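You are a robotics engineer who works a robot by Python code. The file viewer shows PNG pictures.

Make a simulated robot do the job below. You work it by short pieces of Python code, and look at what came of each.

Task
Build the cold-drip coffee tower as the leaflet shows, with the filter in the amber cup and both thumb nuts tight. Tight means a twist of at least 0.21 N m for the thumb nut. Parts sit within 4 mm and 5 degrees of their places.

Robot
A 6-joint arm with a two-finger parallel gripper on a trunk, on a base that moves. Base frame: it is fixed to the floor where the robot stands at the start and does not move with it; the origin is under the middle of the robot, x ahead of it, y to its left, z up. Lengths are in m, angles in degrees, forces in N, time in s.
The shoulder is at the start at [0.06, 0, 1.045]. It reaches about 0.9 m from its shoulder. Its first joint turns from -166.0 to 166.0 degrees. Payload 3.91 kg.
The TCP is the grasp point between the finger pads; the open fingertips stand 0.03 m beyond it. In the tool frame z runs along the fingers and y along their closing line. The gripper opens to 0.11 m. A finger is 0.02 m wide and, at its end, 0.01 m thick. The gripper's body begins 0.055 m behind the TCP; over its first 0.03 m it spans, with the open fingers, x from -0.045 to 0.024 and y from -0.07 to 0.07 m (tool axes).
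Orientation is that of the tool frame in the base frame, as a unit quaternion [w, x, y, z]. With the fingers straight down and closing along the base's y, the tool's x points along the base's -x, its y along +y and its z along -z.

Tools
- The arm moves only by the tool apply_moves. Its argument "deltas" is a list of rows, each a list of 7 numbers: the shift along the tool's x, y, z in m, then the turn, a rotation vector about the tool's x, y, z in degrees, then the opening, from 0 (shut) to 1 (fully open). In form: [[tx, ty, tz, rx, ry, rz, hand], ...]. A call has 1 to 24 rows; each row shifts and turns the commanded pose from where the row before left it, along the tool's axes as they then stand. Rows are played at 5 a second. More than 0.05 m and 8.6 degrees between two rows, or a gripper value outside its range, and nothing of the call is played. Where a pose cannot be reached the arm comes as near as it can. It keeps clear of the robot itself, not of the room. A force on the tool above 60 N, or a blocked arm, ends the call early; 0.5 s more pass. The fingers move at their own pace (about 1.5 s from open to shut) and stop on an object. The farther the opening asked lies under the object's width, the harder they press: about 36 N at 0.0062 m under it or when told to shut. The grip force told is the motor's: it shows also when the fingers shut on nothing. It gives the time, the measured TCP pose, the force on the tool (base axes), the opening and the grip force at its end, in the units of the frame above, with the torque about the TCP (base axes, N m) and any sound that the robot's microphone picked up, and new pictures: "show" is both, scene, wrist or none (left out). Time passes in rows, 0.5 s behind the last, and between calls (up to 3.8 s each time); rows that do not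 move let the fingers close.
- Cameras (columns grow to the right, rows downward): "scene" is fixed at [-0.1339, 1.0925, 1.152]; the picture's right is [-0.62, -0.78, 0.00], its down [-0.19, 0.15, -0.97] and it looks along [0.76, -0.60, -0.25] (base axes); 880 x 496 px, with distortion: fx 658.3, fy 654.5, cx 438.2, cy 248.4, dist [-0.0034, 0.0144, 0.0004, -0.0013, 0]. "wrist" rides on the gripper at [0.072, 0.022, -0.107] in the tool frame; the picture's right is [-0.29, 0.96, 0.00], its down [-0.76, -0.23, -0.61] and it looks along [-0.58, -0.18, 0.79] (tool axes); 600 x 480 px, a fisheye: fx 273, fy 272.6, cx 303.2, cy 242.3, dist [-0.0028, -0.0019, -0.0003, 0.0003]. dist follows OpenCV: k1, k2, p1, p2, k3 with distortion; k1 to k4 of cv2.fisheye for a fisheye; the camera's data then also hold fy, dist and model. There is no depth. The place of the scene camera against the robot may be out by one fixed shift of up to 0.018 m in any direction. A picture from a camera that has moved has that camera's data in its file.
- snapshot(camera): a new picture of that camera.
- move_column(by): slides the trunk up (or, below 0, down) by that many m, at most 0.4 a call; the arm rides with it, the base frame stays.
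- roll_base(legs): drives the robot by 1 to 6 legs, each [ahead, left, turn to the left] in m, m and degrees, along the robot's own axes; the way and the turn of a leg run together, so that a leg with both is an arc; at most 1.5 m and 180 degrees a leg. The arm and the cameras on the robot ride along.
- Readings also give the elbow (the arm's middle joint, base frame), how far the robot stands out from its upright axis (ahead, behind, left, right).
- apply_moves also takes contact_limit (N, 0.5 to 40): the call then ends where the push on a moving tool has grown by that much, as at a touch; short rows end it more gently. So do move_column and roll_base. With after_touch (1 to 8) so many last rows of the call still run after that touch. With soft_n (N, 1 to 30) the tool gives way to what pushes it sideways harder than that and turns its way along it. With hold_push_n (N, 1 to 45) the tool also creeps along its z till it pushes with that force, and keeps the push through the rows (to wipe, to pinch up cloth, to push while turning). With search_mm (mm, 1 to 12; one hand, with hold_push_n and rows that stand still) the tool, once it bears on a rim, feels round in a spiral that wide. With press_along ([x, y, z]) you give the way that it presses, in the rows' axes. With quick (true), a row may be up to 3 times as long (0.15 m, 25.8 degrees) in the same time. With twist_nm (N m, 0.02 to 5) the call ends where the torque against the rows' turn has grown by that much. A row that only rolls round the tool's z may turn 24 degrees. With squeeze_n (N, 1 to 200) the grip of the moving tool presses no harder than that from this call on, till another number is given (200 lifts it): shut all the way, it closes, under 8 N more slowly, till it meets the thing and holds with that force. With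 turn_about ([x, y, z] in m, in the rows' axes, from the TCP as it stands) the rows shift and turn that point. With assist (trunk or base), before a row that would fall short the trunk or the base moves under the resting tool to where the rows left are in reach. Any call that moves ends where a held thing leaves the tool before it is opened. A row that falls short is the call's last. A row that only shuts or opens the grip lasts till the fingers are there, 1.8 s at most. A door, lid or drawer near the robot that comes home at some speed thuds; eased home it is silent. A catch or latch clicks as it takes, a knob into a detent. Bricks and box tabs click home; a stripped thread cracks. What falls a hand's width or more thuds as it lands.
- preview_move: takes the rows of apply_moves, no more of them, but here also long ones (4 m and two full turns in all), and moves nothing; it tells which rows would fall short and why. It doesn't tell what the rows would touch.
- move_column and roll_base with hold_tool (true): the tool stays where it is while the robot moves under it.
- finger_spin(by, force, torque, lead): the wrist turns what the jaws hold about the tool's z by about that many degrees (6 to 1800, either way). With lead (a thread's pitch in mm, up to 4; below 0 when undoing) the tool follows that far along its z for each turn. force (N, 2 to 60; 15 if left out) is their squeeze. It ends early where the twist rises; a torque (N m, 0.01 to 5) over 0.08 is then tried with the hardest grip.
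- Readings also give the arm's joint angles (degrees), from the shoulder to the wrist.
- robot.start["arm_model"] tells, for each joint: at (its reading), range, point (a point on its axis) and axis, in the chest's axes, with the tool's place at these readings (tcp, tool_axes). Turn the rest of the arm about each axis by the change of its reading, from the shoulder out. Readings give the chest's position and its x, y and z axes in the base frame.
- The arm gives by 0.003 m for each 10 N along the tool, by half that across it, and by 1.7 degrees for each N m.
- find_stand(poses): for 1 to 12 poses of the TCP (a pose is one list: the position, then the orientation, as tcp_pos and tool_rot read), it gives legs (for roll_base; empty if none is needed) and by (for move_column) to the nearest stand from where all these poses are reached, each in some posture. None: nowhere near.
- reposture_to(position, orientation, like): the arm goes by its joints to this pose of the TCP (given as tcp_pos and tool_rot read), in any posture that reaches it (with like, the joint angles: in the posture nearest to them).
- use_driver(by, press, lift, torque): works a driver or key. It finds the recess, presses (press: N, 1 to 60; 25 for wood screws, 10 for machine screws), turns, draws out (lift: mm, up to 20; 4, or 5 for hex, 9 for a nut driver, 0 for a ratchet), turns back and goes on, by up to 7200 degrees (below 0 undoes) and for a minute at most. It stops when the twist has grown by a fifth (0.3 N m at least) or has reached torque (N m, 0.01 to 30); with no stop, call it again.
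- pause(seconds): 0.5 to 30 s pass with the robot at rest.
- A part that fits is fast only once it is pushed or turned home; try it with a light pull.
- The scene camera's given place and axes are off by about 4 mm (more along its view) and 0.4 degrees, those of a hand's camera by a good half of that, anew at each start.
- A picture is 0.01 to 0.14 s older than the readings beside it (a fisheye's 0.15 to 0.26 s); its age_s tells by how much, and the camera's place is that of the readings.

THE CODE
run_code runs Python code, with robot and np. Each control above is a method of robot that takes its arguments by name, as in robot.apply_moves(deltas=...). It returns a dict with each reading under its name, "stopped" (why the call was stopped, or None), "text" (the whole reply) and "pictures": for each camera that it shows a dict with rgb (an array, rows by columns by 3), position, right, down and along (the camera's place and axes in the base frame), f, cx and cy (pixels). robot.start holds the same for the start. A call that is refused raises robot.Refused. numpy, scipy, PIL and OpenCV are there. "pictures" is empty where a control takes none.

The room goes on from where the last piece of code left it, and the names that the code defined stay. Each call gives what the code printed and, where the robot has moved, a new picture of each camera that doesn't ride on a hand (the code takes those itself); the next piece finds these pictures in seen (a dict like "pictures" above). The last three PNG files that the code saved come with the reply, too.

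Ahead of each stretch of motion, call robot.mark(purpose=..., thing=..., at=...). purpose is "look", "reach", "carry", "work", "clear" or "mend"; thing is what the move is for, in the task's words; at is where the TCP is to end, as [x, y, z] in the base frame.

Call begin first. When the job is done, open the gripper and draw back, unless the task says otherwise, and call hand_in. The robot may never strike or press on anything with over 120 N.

Request:
begin()

```text
The code runs in /workdir/runs/start0.
time_s: 0.0
tcp_pos: [0.4647, -0.052, 1.122]
tool_rot: [0.0, -0.001, 1.0, 0.0]
force: [0.2, 0.6, 0.6]
ft_torque: [0.0, 0.0, 0.0]
gripper_width: 0.11
grasp_force: 0.1
joint angles: [7.4, 17.0, 0.0, 80.8, 0.0, 82.2, -7.4]
elbow: [0.1359, -0.0088, 1.4024]
trunk travel left (down, up): [-0.485, 0.105]
robot x, y, heading: [0.0006, -0.0012, -0.1]
stands out: [0.509, 0.296, 0.296, 0.296]
chest position: [0.0011, 0.0008, 1.0457]
chest axes: [[1.0, 0.0, -0.0005], [0.0, 1.0, -0.0004], [0.0005, 0.0004, 1.0]]
at 0 s; pictures: scene
```

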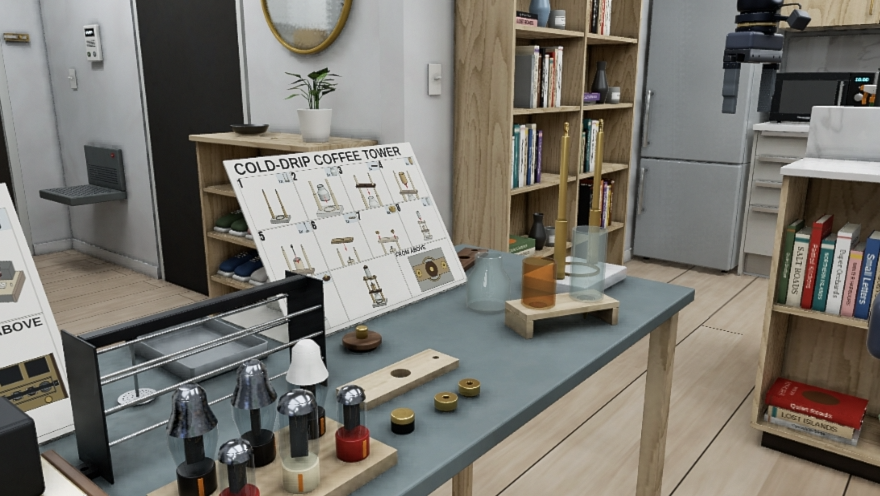

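```python
import numpy as np, cv2
from PIL import Image
print(robot.start.keys())
for k,v in robot.start.items():
    if k!='pictures': print(k, v)
s=robot.snapshot(camera='scene'); w=robot.snapshot(camera='wrist')
print(s.keys())
for r in (s,w):
    for c,p in r['pictures'].items():
        print(c,{k:v for k,v in p.items() if k!='rgb'})
S=s['pictures']['scene']; W=w['pictures']['wrist']
Image.fromarray(W['rgb']).resize((1200,960),Image.LANCZOS).save('w0.png')
Image.fromarray(S['rgb']).crop((210,130,480,340)).resize((1350,1050),Image.LANCZOS).save('leaf.png')
Image.fromarray(S['rgb']).crop((310,100,710,450)).resize((1400,1225),Image.LANCZOS).save('parts.png')
```

```text
dict_keys(['stopped', 'text', 'time_s', 'tcp_pos', 'tool_rot', 'force', 'ft_torque', 'gripper_width', 'grasp_force', 'joint angles', 'elbow', 'trunk travel left (down, up)', 'robot x, y, heading', 'stands out', 'chest position', 'chest axes', 'pictures', 'arm_model'])
stopped None
text time_s: 0.0
tcp_pos: [0.4647, -0.052, 1.122]
tool_rot: [0.0, -0.001, 1.0, 0.0]
force: [0.2, 0.6, 0.6]
ft_torque: [0.0, 0.0, 0.0]
gripper_width: 0.11
grasp_force: 0.1
joint angles: [7.4, 17.0, 0.0, 80.8, 0.0, 82.2, -7.4]
elbow: [0.1359, -0.0088, 1.4024]
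trunk travel left (down, up): [-0.485, 0.105]
robot x, y, heading: [0.0006, -0.0012, -0.1]
stands out: [0.509, 0.296, 0.296, 0.296]
chest position: [0.0011, 0.0008, 1.0457]
chest axes: [[1.0, 0.0, -0.0005], [0.0, 1.0, -0.0004], [0.0005, 0.0004, 1.0]]
time_s 0.0
tcp_pos [0.4647, -0.052, 1.122]
tool_rot [0.0, -0.001, 1.0, 0.0]
force [0.2, 0.6, 0.6]
ft_torque [0.0, 0.0, 0.0]
gripper_width 0.11
grasp_force 0.1
joint angles [7.4, 17.0, 0.0, 80.8, 0.0, 82.2, -7.4]
elbow [0.1359, -0.0088, 1.4024]
trunk travel left (down, up) [-0.485, 0.105]
robot x, y, heading [0.0006, -0.0012, -0.1]
stands out [0.509, 0.296, 0.296, 0.296]
chest position [0.0011, 0.0008, 1.0457]
chest axes [[1.0, 0.0, -0.0005], [0.0, 1.0, -0.0004], [0.0005, 0.0004, 1.0]]
arm_model {'at': [7.4, 16.99, 0.0, 80.79, -0.01, 82.21, -7.38], 'range': [[-164.0, 164.0], [-84.0, 118.0], [0.0, 0.0], [2.0, 152.0], [-164.0, 164.0], [-115.0, 115.0], [-172.0, 172.0]], 'point': [[0.0596, -0.0003, -0.1654], [0.0595, -0.0004, 0.0002], [0.0911, -0.0045, 0.1046], [0.1363, -0.0105, 0.3571], [0.238, -0.0237, 0.3129], [0.4625, -0.0528, 0.282], [0.4625, -0.0528, 0.212]], 'axis': [[0.0005, 0.0004, -1.0], [0.1288, 0.9917, 0.0004], [0.0, 0.0, 0.0], [0.1288, 0.9917, 0.0004], [0.9826, -0.1276, -0.135], [0.1288, 0.9917, 0.0003], [0.0006, 0.0002, -1.0]], 'slides': [False, False, False, False, False, False, False], 'tcp': [0.4626, -0.0528, 0.077], 'tool_axes': [[-1.0, 0.0004, -0.0006], [0.0004, 1.0, 0.0002], [0.0006, 0.0002, -1.0]]}
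dict_keys(['stopped', 'text', 'taken', 'pictures'])
scene {'position': array([-0.1339,  1.0925,  1.152 ]), 'right': array([-0.6196, -0.7849,  0.    ]), 'down': array([-0.1949,  0.1539, -0.9687]), 'along': array([ 0.7603, -0.6002, -0.2483]), 'f': 658.3, 'cx': 438.2, 'cy': 248.4, 'fy': 654.5, 'dist': array([-0.0034,  0.0144,  0.0004, -0.0013,  0.    ]), 'model': 'radial', 'age_s': 0.069}
wrist {'position': array([ 0.393 , -0.0296,  1.2294]), 'right': array([2.910e-01, 9.567e-01, 3.000e-04]), 'down': array([ 0.7598, -0.2313,  0.6076]), 'along': array([ 0.5813, -0.1766, -0.7943]), 'f': 273.0, 'cx': 303.2, 'cy': 242.3, 'fy': 272.6, 'dist': array([-0.0028, -0.0019, -0.0003,  0.0003]), 'model': 'fisheye', 'age_s': 0.236}
at 0 s; pictures: w0.png, leaf.png, parts.png
```

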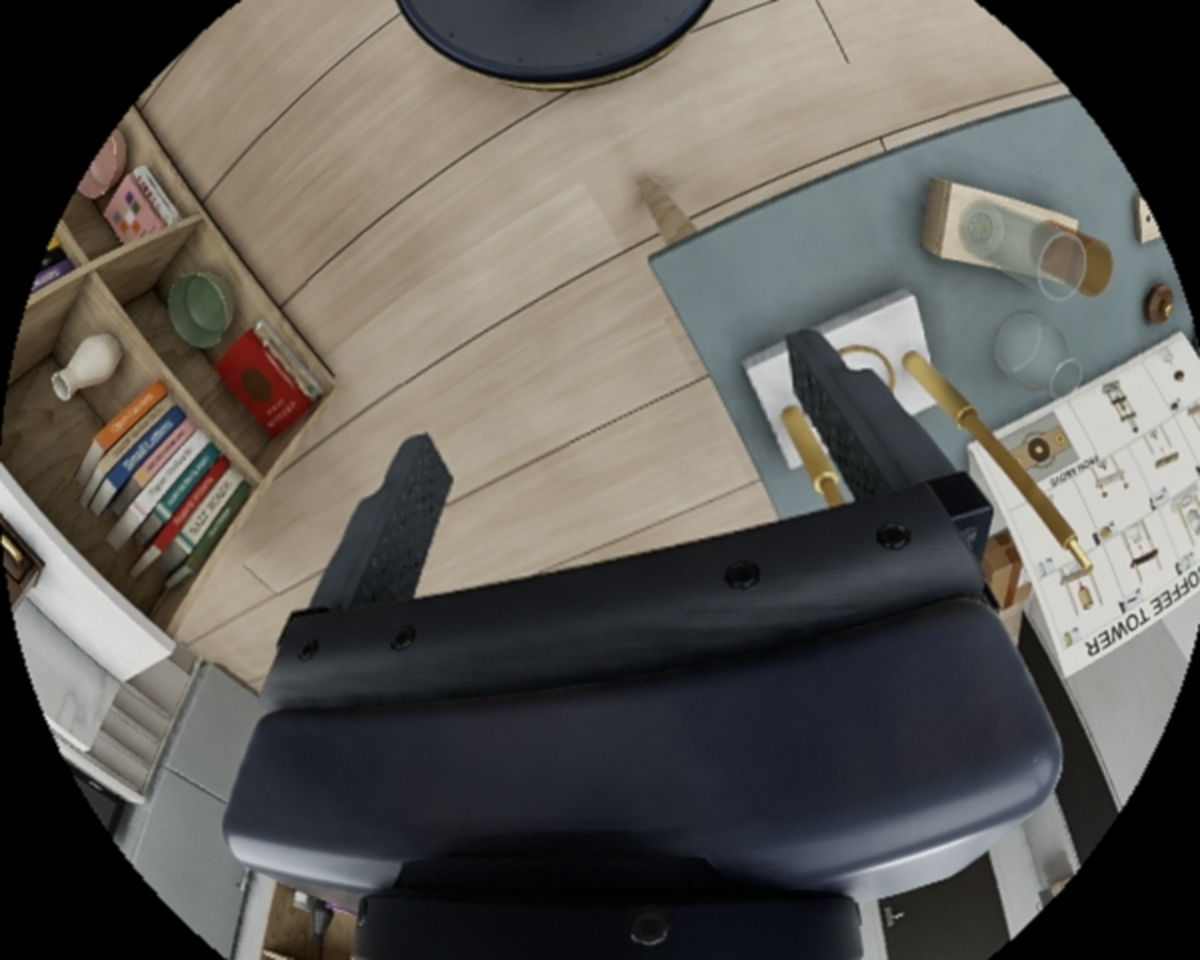

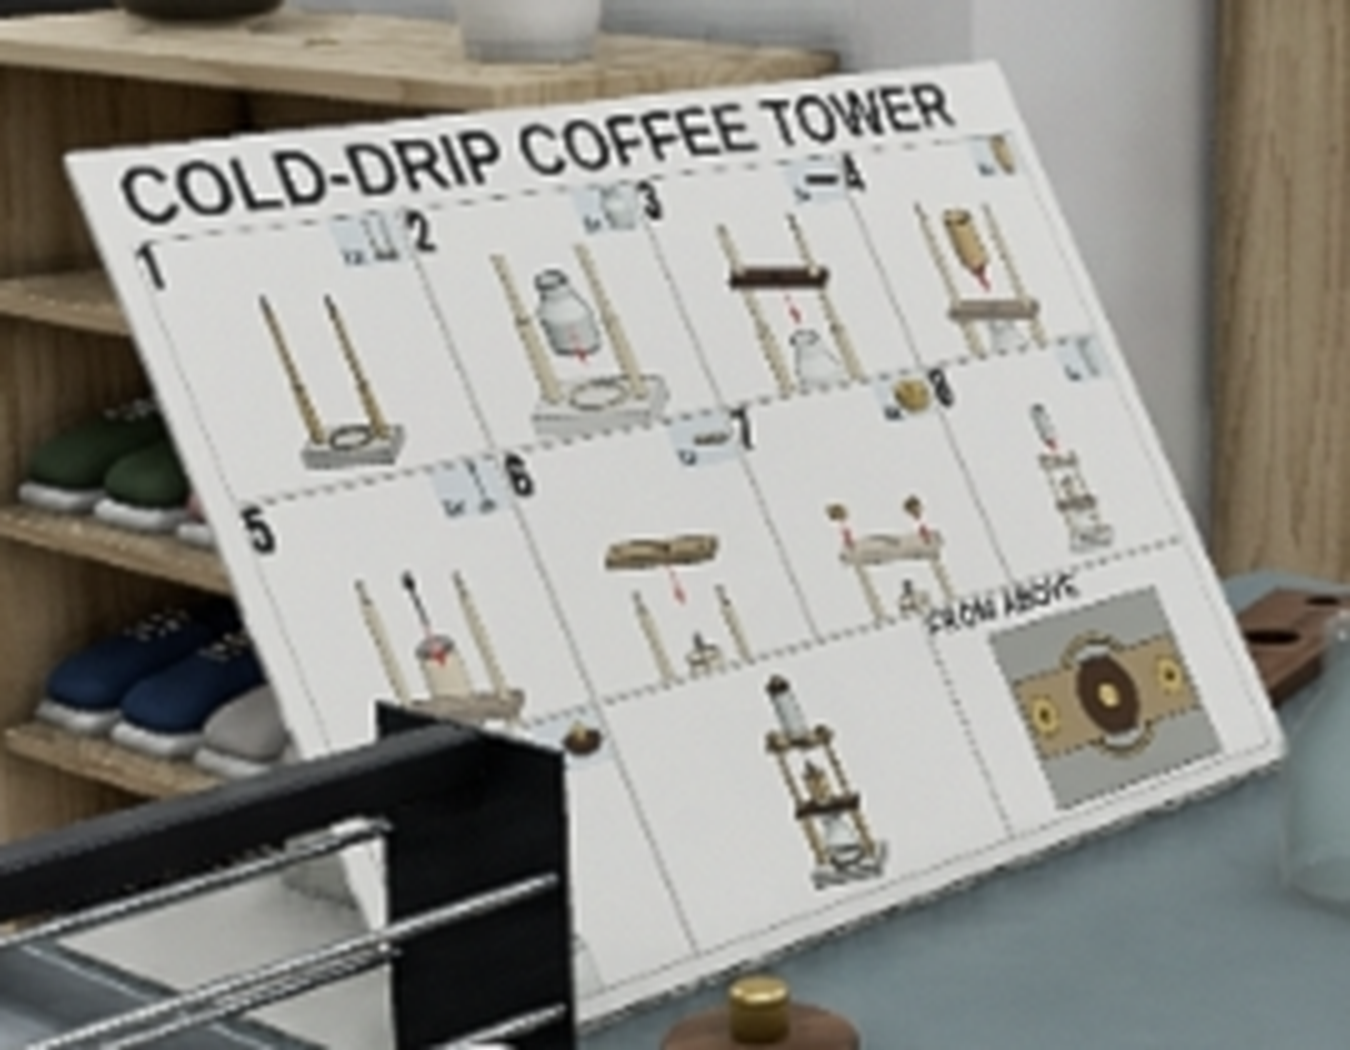

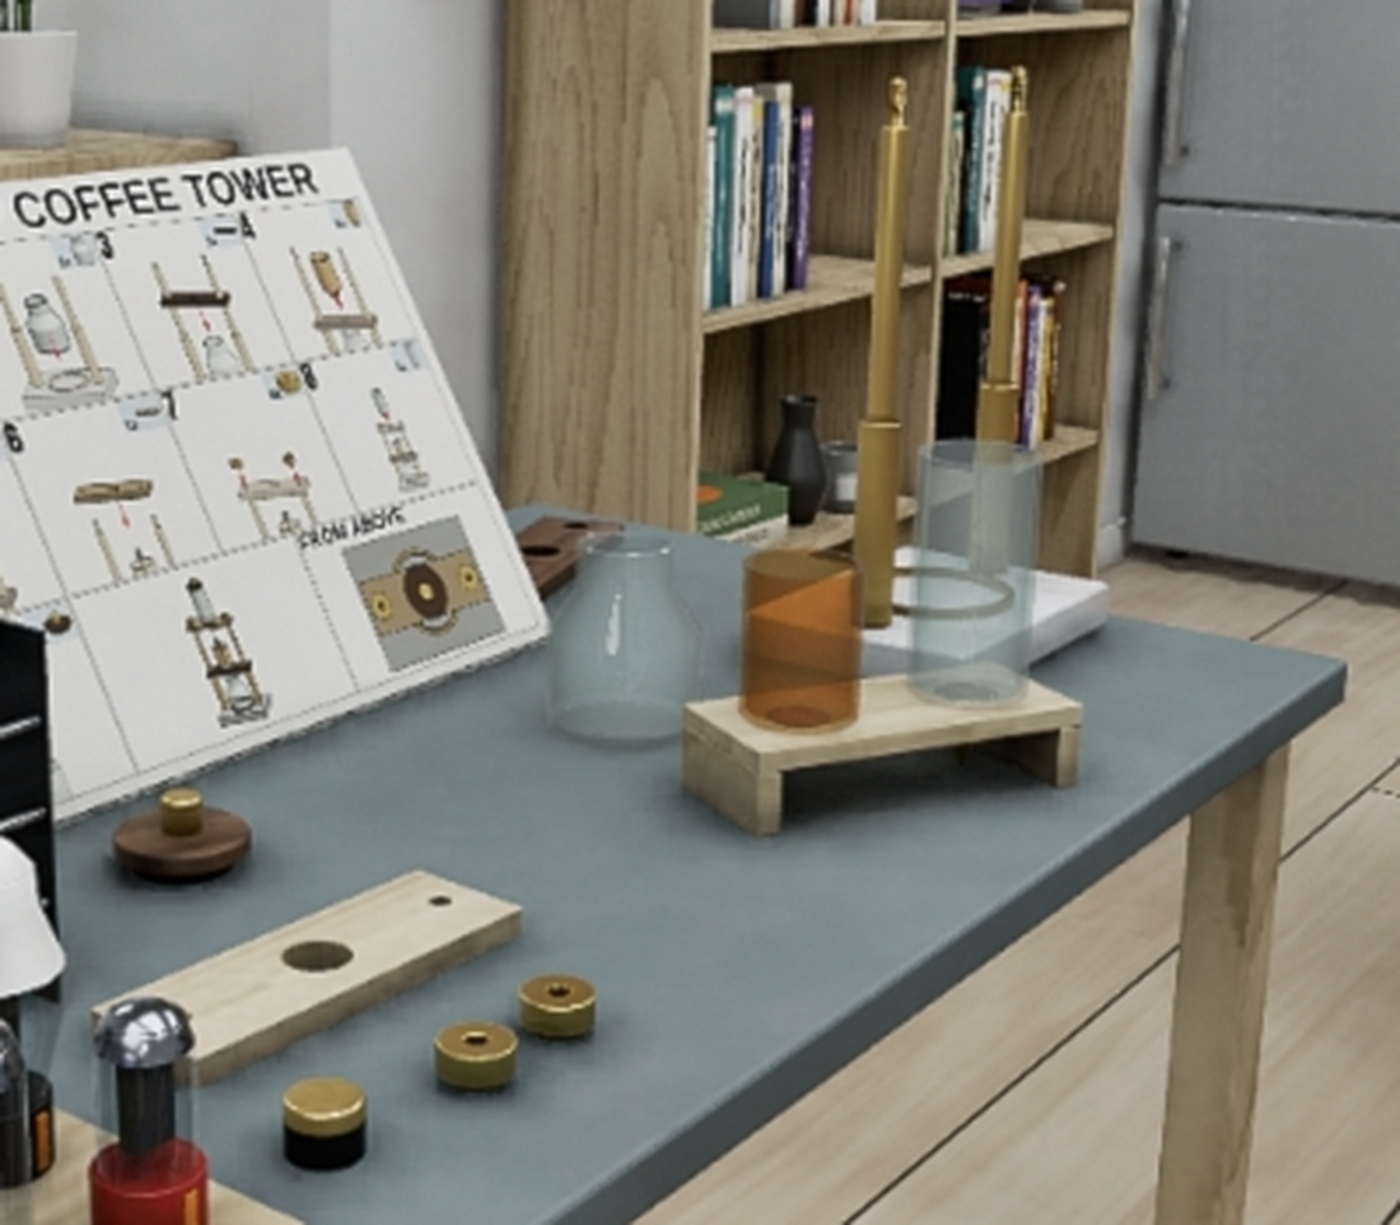

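```python
from scipy.spatial.transform import Rotation as Rot
from scipy.optimize import least_squares
def snap(cam,n=1):
    ps=[robot.snapshot(camera=cam)['pictures'][cam] for i in range(n)]
    p=dict(ps[-1]); p['rgb']=np.mean([q['rgb'].astype(np.float32) for q in ps],0).round().astype(np.uint8)
    return p
def Kmat(p): return np.array([[p['f'],0,p['cx']],[0,p.get('fy',p['f']),p['cy']],[0,0,1.]])
def Rc(p): return np.array([p['right'],p['down'],p['along']],float)
def proj(p,X):
    X=np.atleast_2d(np.array(X,float)); c=(X-p['position'])@Rc(p).T
    if p['model']=='fisheye':
        r=np.hypot(c[:,0],c[:,1]); th=np.arctan2(r,c[:,2]); k=p['dist']
        td=th*(1+k[0]*th**2+k[1]*th**4+k[2]*th**6+k[3]*th**8)
        s=td/np.maximum(r,1e-12)
        return np.c_[p['f']*c[:,0]*s+p['cx'],p['fy']*c[:,1]*s+p['cy']]
    x=c[:,0]/c[:,2]; y=c[:,1]/c[:,2]; k1,k2,p1,p2,k3=p['dist']; r2=x*x+y*y
    d=1+k1*r2+k2*r2**2+k3*r2**3
    xd=x*d+2*p1*x*y+p2*(r2+2*x*x); yd=y*d+p1*(r2+2*y*y)+2*p2*x*y
    return np.c_[p['f']*xd+p['cx'],p['fy']*yd+p['cy']]
def ray(p,u,v):
    if p['model']=='fisheye':
        x=(u-p['cx'])/p['f']; y=(v-p['cy'])/p['fy']; td=np.hypot(x,y); th=td; k=p['dist']
        for i in range(10): th=td/(1+k[0]*th**2+k[1]*th**4+k[2]*th**6+k[3]*th**8)
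        c=np.array([x/max(td,1e-12)*np.sin(th),y/max(td,1e-12)*np.sin(th),np.cos(th)])
    else:
        q=cv2.undistortPoints(np.array([[[u,v]]],float),Kmat(p),np.array(p['dist']))[0,0]; c=np.array([q[0],q[1],1.])
    d=Rc(p).T@c; return d/np.linalg.norm(d)
def onz(p,u,v,z):
    d=ray(p,u,v); return p['position']+d*(z-p['position'][2])/d[2]
def tri(obs):
    A=np.zeros((3,3)); b=np.zeros(3)
    for p,u,v in obs:
        d=ray(p,u,v); M=np.eye(3)-np.outer(d,d); A+=M; b+=M@p['position']
    X=np.linalg.solve(A,b)
    return X,[np.round(proj(p,X)[0]-[u,v],1) for p,u,v in obs]
def crop(p,box,sc,name,grid=10,marks=None,gain=None):
    x0,y0,x1,y1=[int(b) for b in box]
    im=np.array(Image.fromarray(p['rgb']).crop((x0,y0,x1,y1)).resize((int((x1-x0)*sc),int((y1-y0)*sc)),Image.BICUBIC)).copy()
    if gain: 
        lo,hi=gain; im=np.clip((im.astype(float)-lo)*255/(hi-lo),0,255).astype(np.uint8)
    if grid:
        for x in range((x0//grid+1)*grid,x1,grid):
            X=int((x-x0+.5)*sc); cv2.line(im,(X,0),(X,8),(255,0,0),1); cv2.putText(im,str(x),(X-12,20),0,.38,(255,0,0),1)
        for y in range((y0//grid+1)*grid,y1,grid):
            Y=int((y-y0+.5)*sc); cv2.line(im,(0,Y),(8,Y),(255,0,0),1); cv2.putText(im,str(y),(10,Y+4),0,.38,(255,0,0),1)
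    if marks is not None:
        for u,v in marks:
            cv2.circle(im,(int((u-x0+.5)*sc),int((v-y0+.5)*sc)),1,(255,0,0),-1)
    Image.fromarray(im).save(name)
S=snap('scene',8); W0=snap('wrist',8)
src=np.float32([[223,161],[409,142],[467,282],[290,348]]); 
H=cv2.getPerspectiveTransform(src,np.float32([[0,0],[1500,0],[1500,1100],[0,1100]]))
Image.fromarray(cv2.warpPerspective(S['rgb'],H,(1500,1100),flags=cv2.INTER_LANCZOS4)).save('leaf.png')
crop(S,(0,250,400,496),3.5,'left.png',20)
crop(W0,(350,30,600,350),4,'w0.png',20)
```

```text
at 0 s; pictures: leaf.png, left.png, w0.png
```

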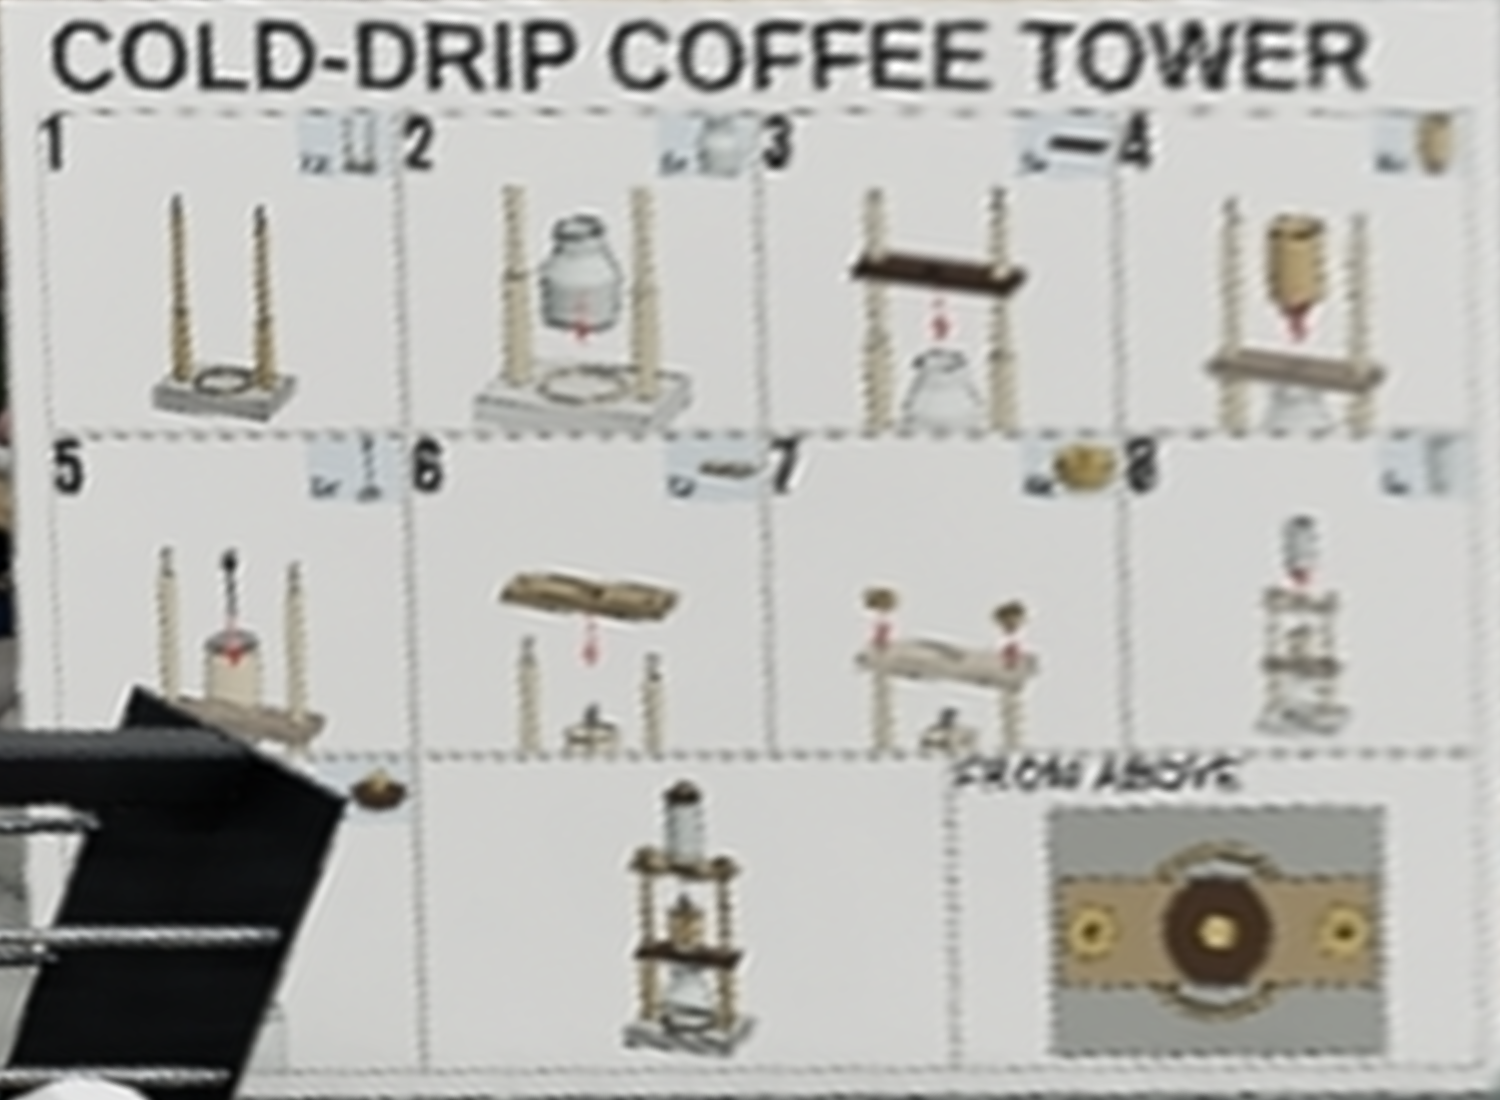

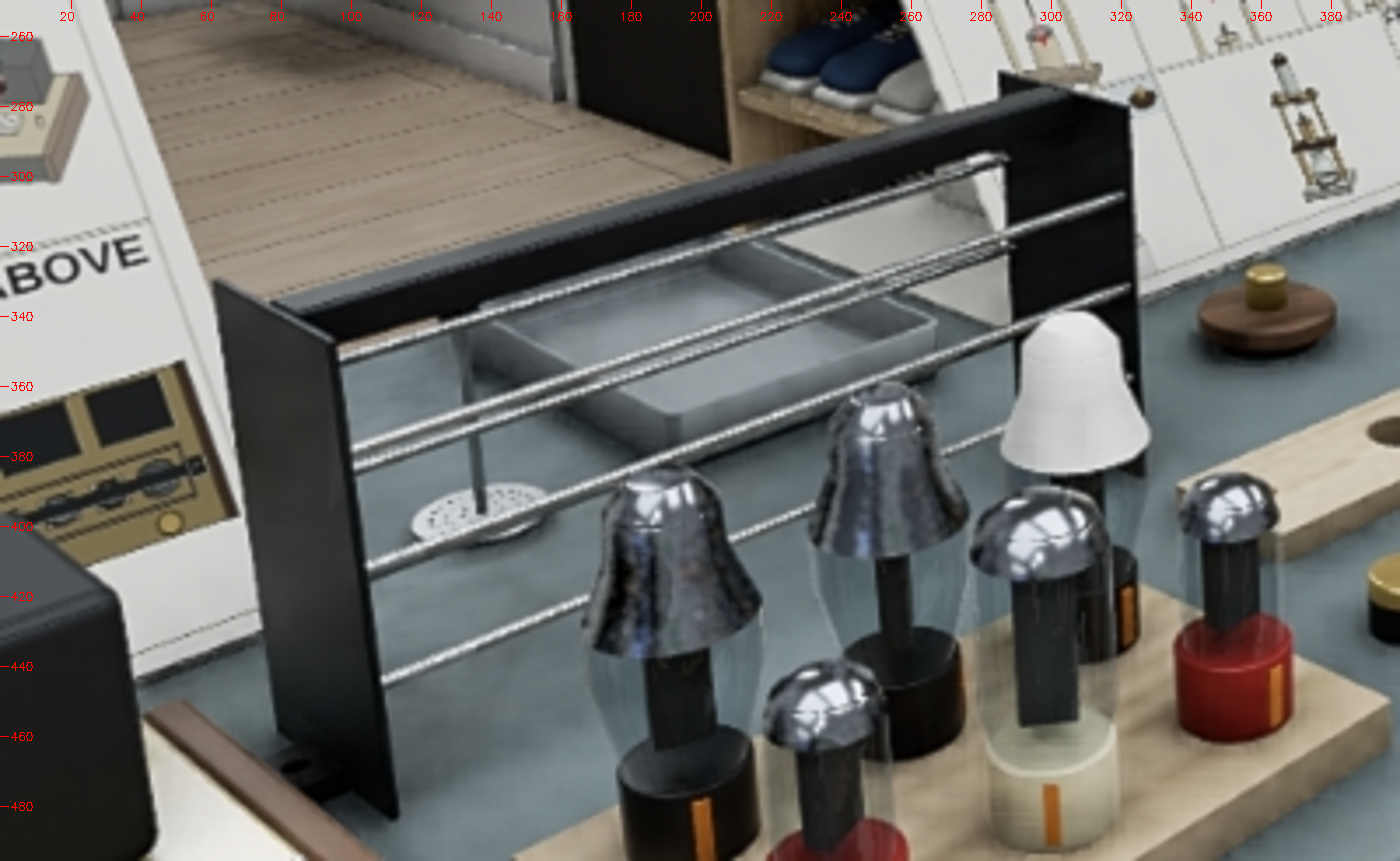

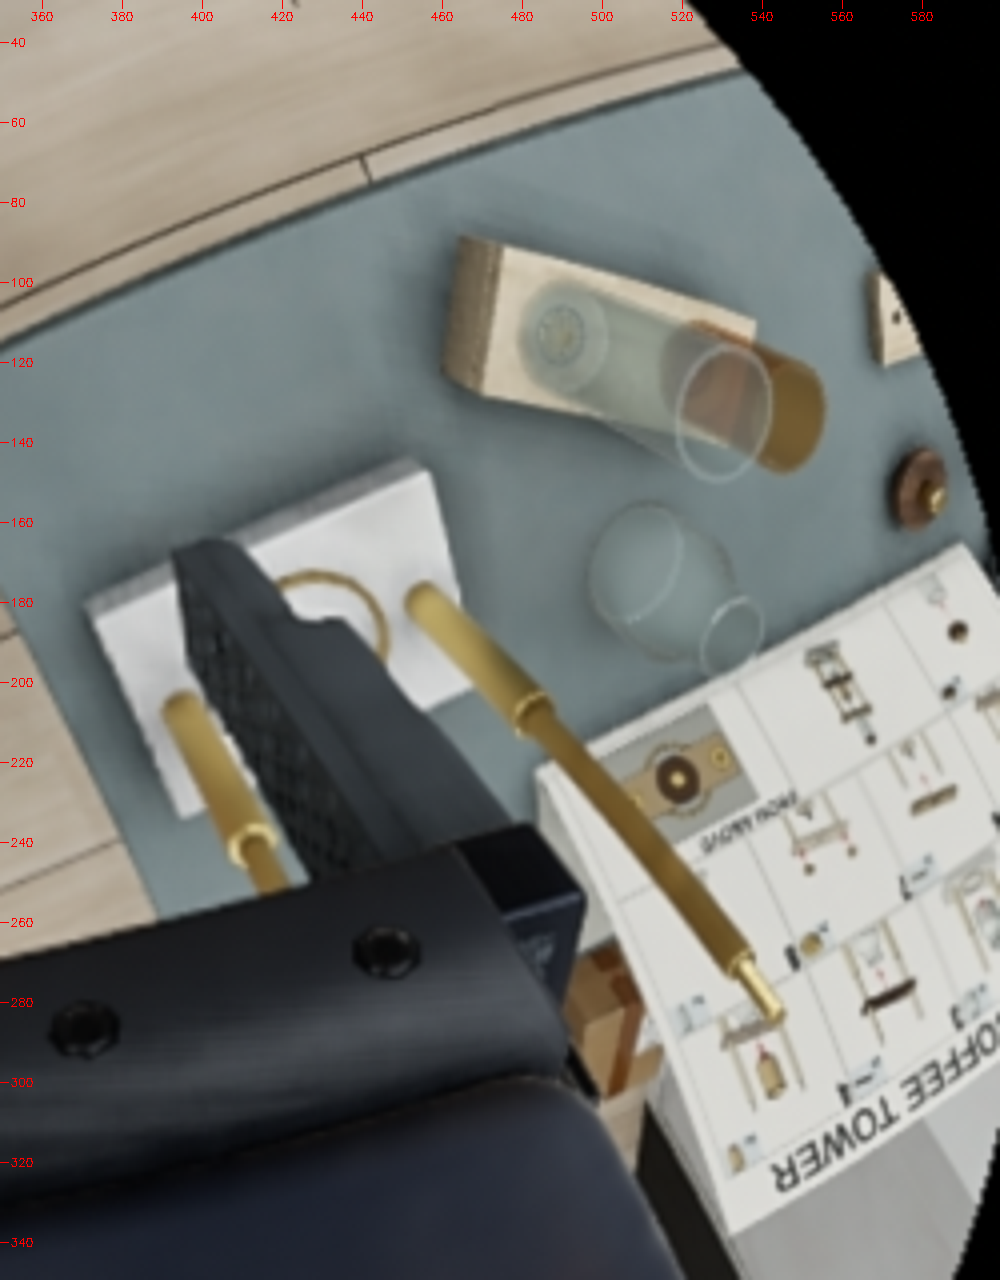

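```python
crop(S,(440,100,700,360),5,'a.png',10)
crop(S,(320,300,500,450),7,'b.png',10)
crop(W0,(310,110,480,260),7,'c.png',10)
```

```text
at 0 s; pictures: a.png, b.png, c.png
```

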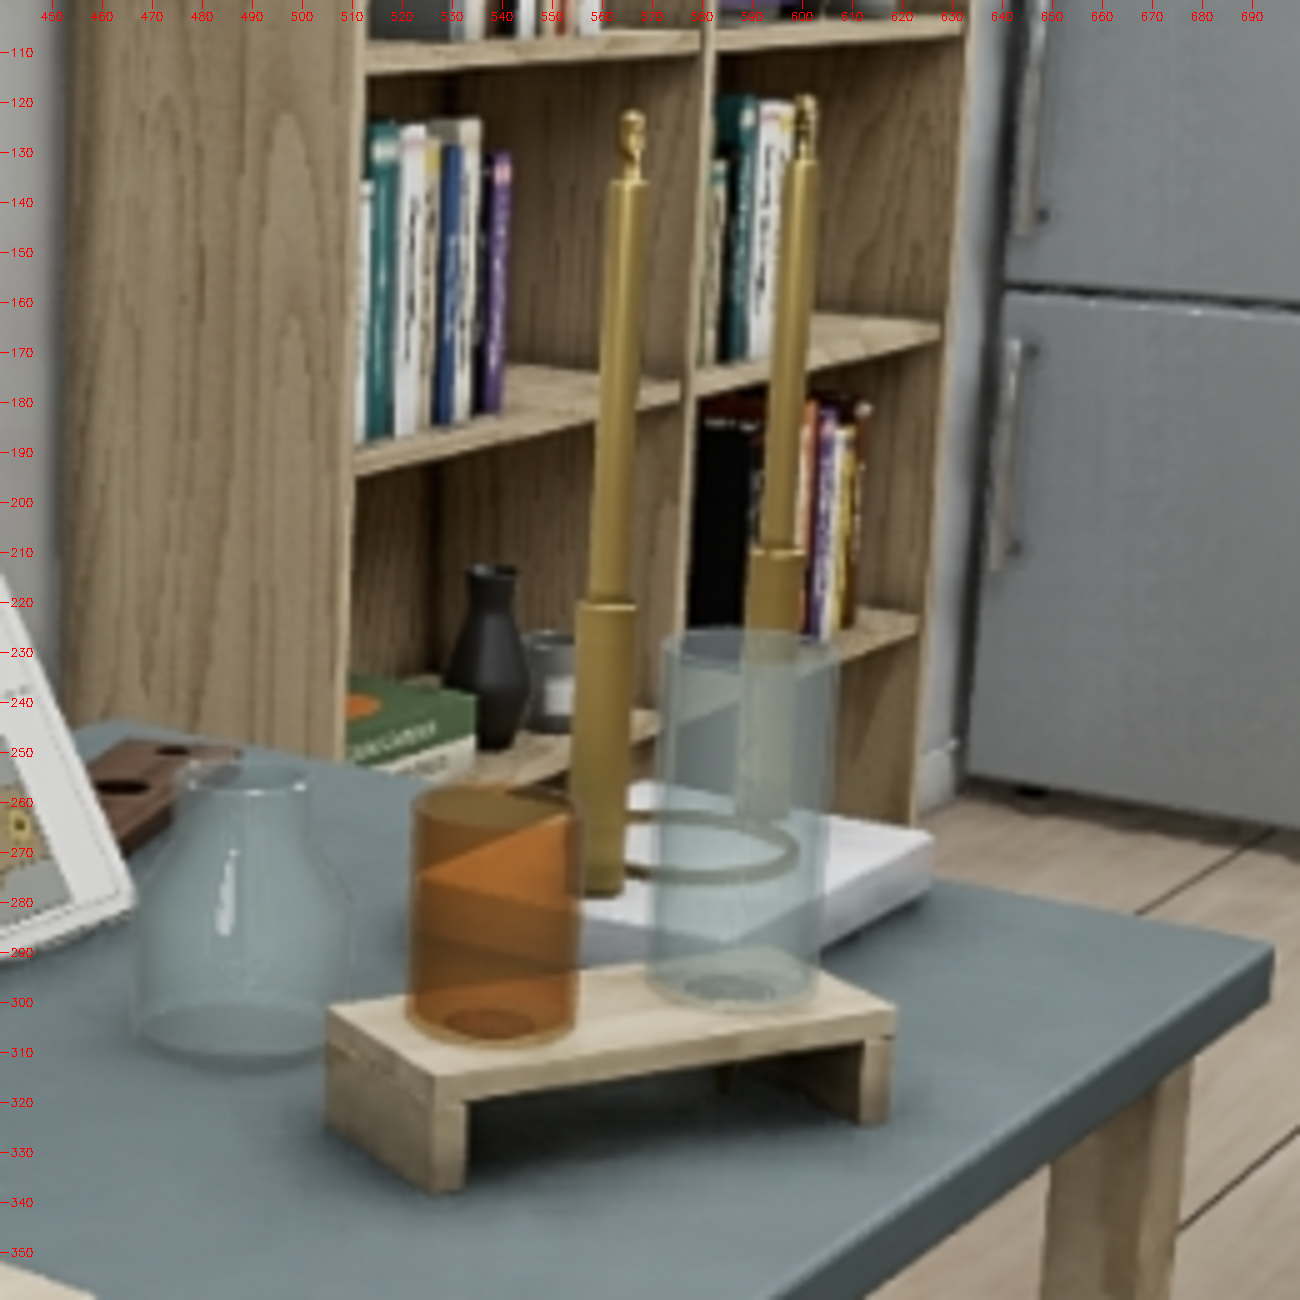

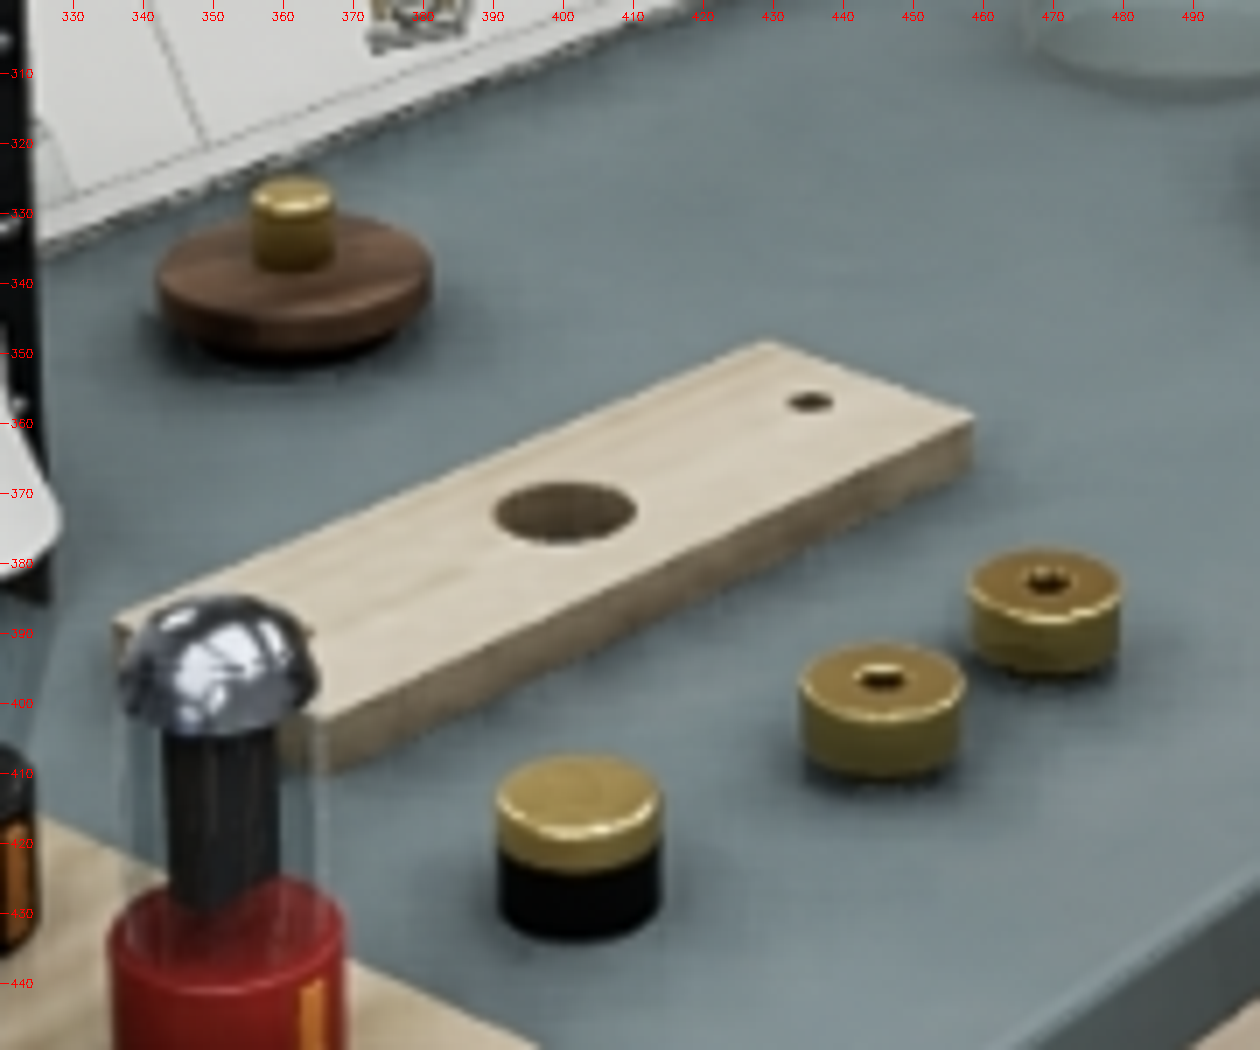

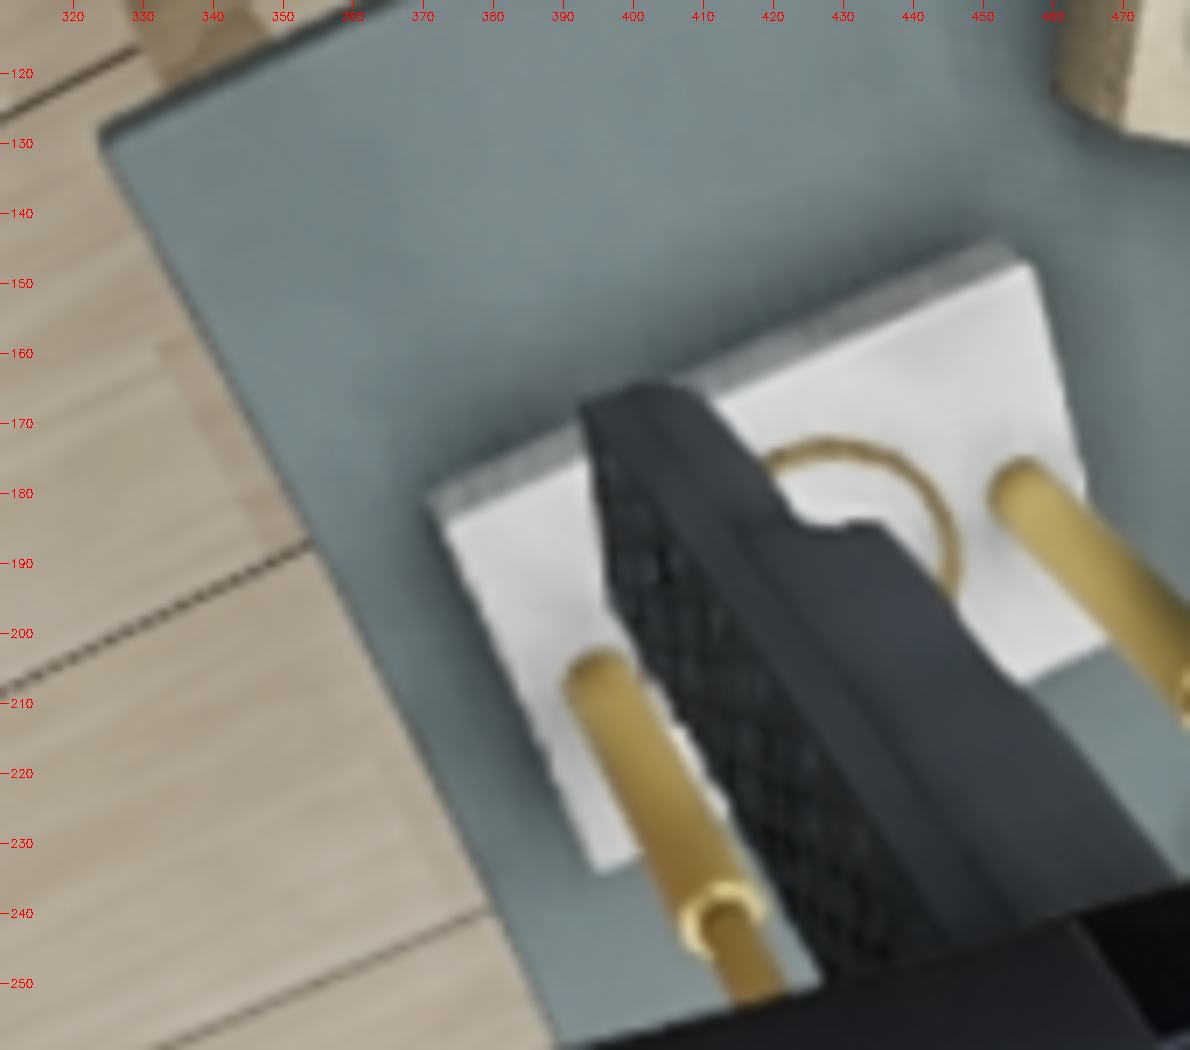

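```python
pairs={
'table corner':((694,289),(324.3,130)),
'base near-right top':((626,266.5),(373.5,184)),
'base near-left top':((585,287.5),(456.8,147.5)),
'postL collar':((561,220.3),(483,207.5)),
'postR collar':((595,209.5),(413,241)),
'postL shoulder':((565.3,135.7),(535,271)),
'postL tip':((566,122),(543.5,283)),
'glass rim':((590,228.7),(530.5,132.5)),
'carafe rim':((488,254.5),(532.5,188.5)),
'lid knob':((361.3,327.3),(583.7,154.3)),
'shelf hole':((435.3,357),(574,108.5)),
'stand corner':((618.5,301),(475.5,91)),
'leaflet corner':((466.5,280),(483.5,222)),
'leaflet top':((409,142),(532,338)),
}
for k,(a,b) in pairs.items():
    X,e=tri([(S,*a),(W0,*b)]); print(k,X.round(4),e)
```

```text
table corner [ 0.5071 -0.0303  0.766 ] [array([-2.7, -1. ]), array([-2. , -2.3])]
base near-right top [0.6181 0.0299 0.7967] [array([-1.3, -0.9]), array([-1.1, -1.4])]
base near-left top [0.5821 0.1981 0.7958] [array([-1.5, -1.2]), array([-1.1, -1.5])]
postL collar [0.6468 0.192  0.905 ] [array([-0. , -0.1]), array([-0.1, -0.1])]
postR collar [0.6744 0.0632 0.9068] [array([-0.7, -0.7]), array([-0.7, -1. ])]
postL shoulder [0.6463 0.1903 1.0563] [array([0.4, 0.8]), array([0.7, 1.1])]
postL tip [0.646  0.1899 1.079 ] [array([0.6, 1.5]), array([1.2, 1.9])]
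glass rim [0.5227 0.2659 0.9223] [array([-0.6, -0.6]), array([-0.6, -0.8])]
carafe rim [0.6682 0.3494 0.8606] [array([0.5, 0.6]), array([0.4, 0.6])]
lid knob [0.6534 0.6143 0.7946] [array([0.9, 1.2]), array([0.5, 0.7])]
shelf hole [0.5365 0.5686 0.777 ] [array([-0.1, -0.2]), array([-0.1, -0.1])]
stand corner [0.4795 0.2403 0.8067] [array([-1.8, -1.1]), array([-1.2, -1.6])]
leaflet corner [0.7937 0.2892 0.773 ] [array([0.4, 0.4]), array([0.2, 0.4])]
leaflet top [0.9343 0.3216 1.03  ] [array([0.6, 1.8]), array([0.7, 1.3])]
at 0 s; pictures: none, as the robot has not moved
```

```python
zt=0.765
for k,(u,v,z) in {'nut1 top':(469,382.7,.781),'nut2 top':(445.4,396.5,.781),'knob':(402,413,.785),
 'light c':(400.3,372.7,.777),'light c1':(429.5,348.3,.777),'light c2':(458.5,359,.777),'light c3':(366,402.3,.777),'light c4':(335.7,388.5,.777),
 'dark c':(463.5,257,.777),'dark hole':(474,249.5,.777),'dark c1':(465,247.5,.777),'dark c2':(488,250,.777),
 'filter':(137,396,.77),'rack near-left foot':(113.5,483,zt),'rack left back':(80,460,zt),'rack right foot':(326.5,385.5,zt),
 'tray':(192,382,zt),'tray2':(267,356,zt),
 'amber':(538,304,.8067),'glass':(586,297,.8067),'carafe':(488,306.5,zt),'table far':(463,244,zt),'leaf left':(324,336,zt),'valve':(351,455,.785),'board':(396,450,.785)}.items():
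    print(k,onz(S,u,v,z).round(4))
def height(p,xy,v):
    zs=np.linspace(.7,1.3,6001); uv=proj(p,np.c_[np.tile(xy[:2],(len(zs),1)),zs]); i=np.argmin(abs(uv[:,1]-v)); return zs[i],uv[i]
print('rack h',height(S,onz(S,113.5,483,zt),346),height(S,onz(S,326.5,385.5,zt),280))
print('filter h',height(S,onz(S,137,396,.77),340))
print('amber h',height(S,onz(S,538,304,.8067),261))
crop(S,(100,300,190,420),10,'a.png',10)
crop(S,(440,225,520,320),12,'b.png',10)
import json
print(robot.find_stand(poses=[[0.66,0.127,0.87,0,0,1,0],[0.66,0.127,1.25,0,0,1,0]])['text'])
```

```text
nut1 top [0.4398 0.5901 0.781 ]
nut2 top [0.4291 0.6369 0.781 ]
knob [0.4222 0.7057 0.785 ]
light c [0.5246 0.6363 0.777 ]
light c1 [0.5654 0.5564 0.777 ]
light c2 [0.5107 0.5478 0.777 ]
light c3 [0.4825 0.7159 0.777 ]
light c4 [0.537 0.726 0.777]
dark c [0.9205 0.1898 0.777 ]
dark hole [0.9558 0.1283 0.777 ]
dark c1 [0.9827 0.1323 0.777 ]
dark c2 [0.9327 0.1063 0.777 ]
filter [0.6847 0.9228 0.77  ]
rack near-left foot [0.5139 0.9888 0.765 ]
rack left back [0.5796 1.0062 0.765 ]
rack right foot [0.5735 0.7194 0.765 ]
tray [0.6925 0.8531 0.765 ]
tray2 [0.7108 0.7401 0.765 ]
amber [0.5447 0.3549 0.8067]
glass [0.5201 0.2675 0.8067]
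carafe [0.6719 0.3447 0.765 ]
table far [1.0478 0.0828 0.765 ]
leaf left [0.728  0.6382 0.765 ]
valve [0.3834 0.7958 0.785 ]
board [0.3629 0.755  0.785 ]
rack h (np.float64(0.9108), array([ 94.63864645, 346.0198657 ])) (np.float64(0.9095), array([321.66617816, 279.96891765]))
filter h (np.float64(0.8449), array([130.05661053, 340.01343337]))
amber h (np.float64(0.8779), array([539.73007621, 260.99051613]))
legs: [[0.15, 0.0, 0.0]]
by: 0.1
at 0 s; pictures: scene, a.png, b.png
```

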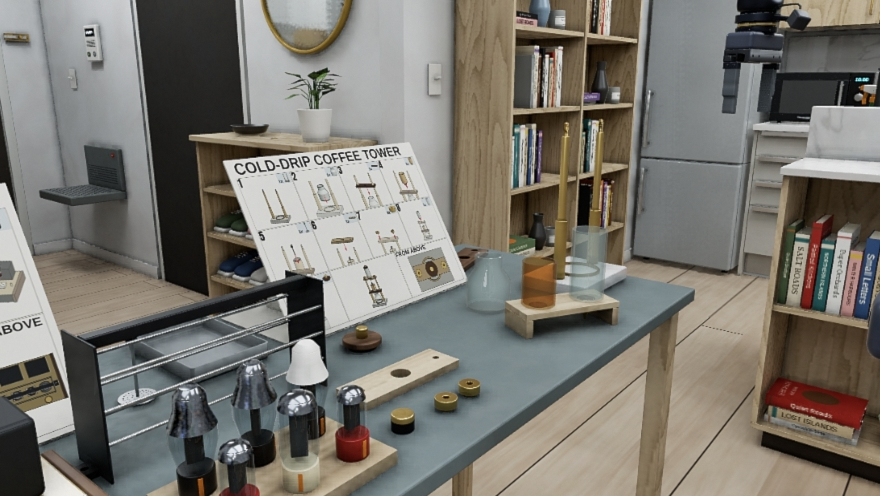

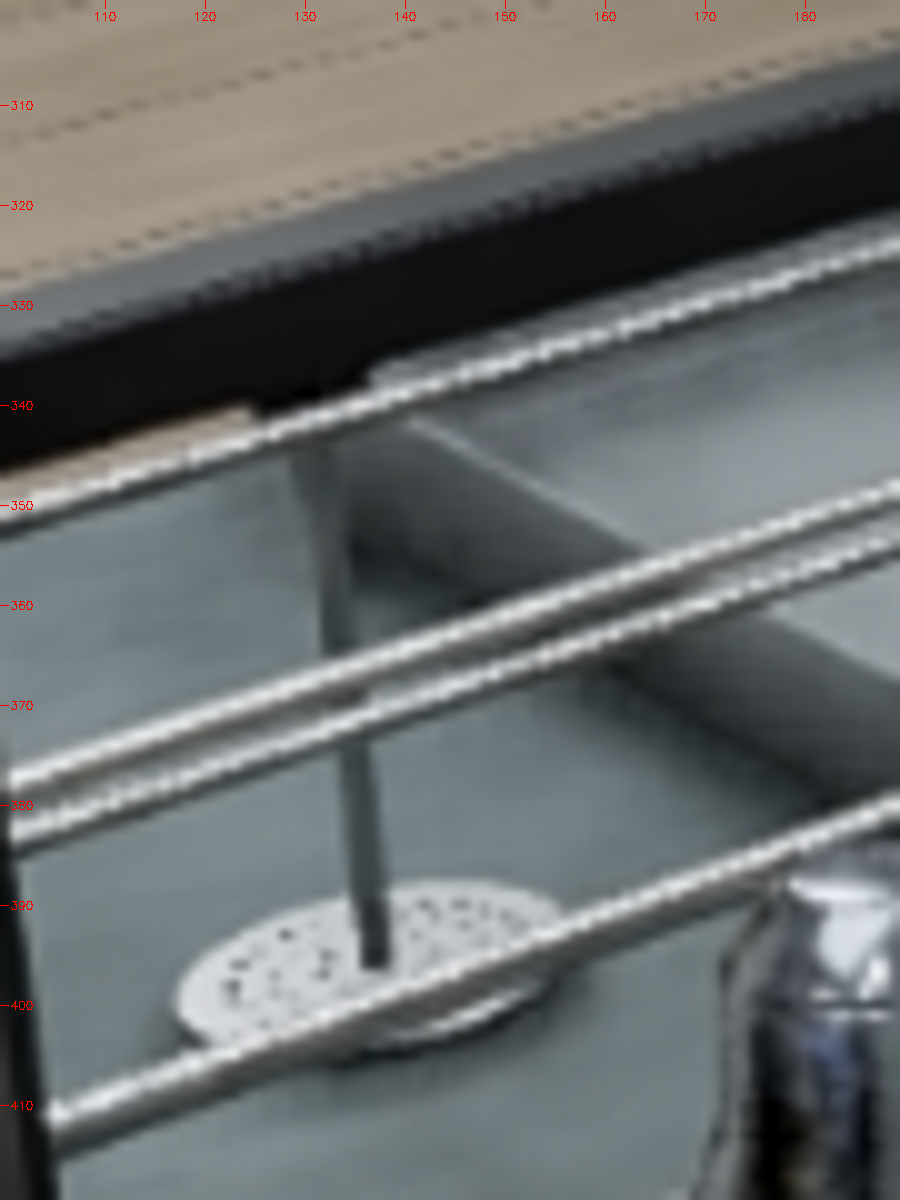

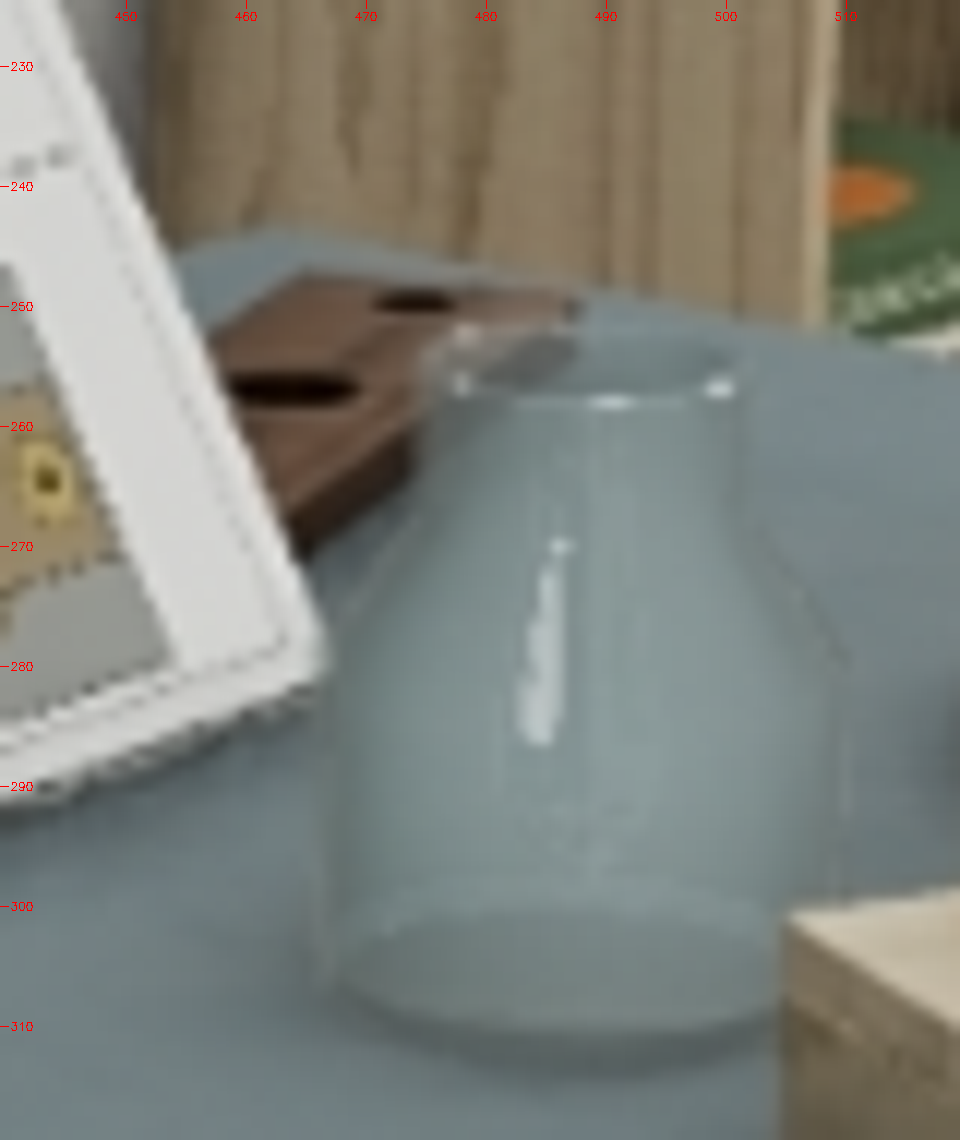

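```python
st=robot.start
def RQ(q): return Rot.from_quat([q[1],q[2],q[3],q[0]]).as_matrix()
def QR(R): q=Rot.from_matrix(R).as_quat(); return [float(q[3]),float(q[0]),float(q[1]),float(q[2])]
P0=np.array(st['tcp_pos']); R0=RQ(st['tool_rot'])
pts=[[0,0,0],[0,.055,.03],[0,-.055,.03],[.072,.022,-.107]]+[[x,y,z] for x in(-.045,.024) for y in(-.07,.07) for z in(-.055,-.085)]
m=proj(S,P0+np.array(pts)@R0.T); print(m.round(1))
crop(S,(700,0,830,125),9,'a.png',10,marks=m,gain=(0,170))
print('island',onz(S,762,446,0),onz(S,880,470,0),onz(W0,166,188,0),onz(W0,70,55,0))
print('bookshelf',onz(S,630,262,0),'fridge',onz(S,740,275,0))
print('leg',onz(W0,324,92,0),onz(W0,333,100,0))
print('base',onz(W0,280,43,.2),onz(W0,205,10,.2),onz(W0,352,8,.2))
crop(W0,(0,0,600,480),2,'b.png',50)
```

```text
[[739.6  98.5]
 [721.3 116.9]
 [753.2 114.9]
 [783.8  31.6]
 [738.6  67. ]
 [740.5  50.1]
 [697.2  65.9]
 [698.9  47.7]
 [776.5  66.3]
 [778.7  48.6]
 [736.   65.2]
 [738.1  46.1]]
island [ 0.71017226 -0.91064814  0.        ] [ 4.23714858e-01 -1.05852712e+00 -2.22044605e-16] [ 0.72445995 -0.90284436  0.        ] [-0.25014935 -1.11344658  0.        ]
bookshelf [ 2.33603806 -2.45254236  0.        ] fridge [ 1.73969178 -2.73014446  0.        ]
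leg [0.5372458  0.02059969 0.        ] [0.5828454  0.04867868 0.        ]
base [ 0.28948809 -0.08188615  0.2       ] [ 0.05554349 -0.28921658  0.2       ] [0.22429838 0.19723469 0.2       ]
at 0 s; pictures: a.png, b.png
```

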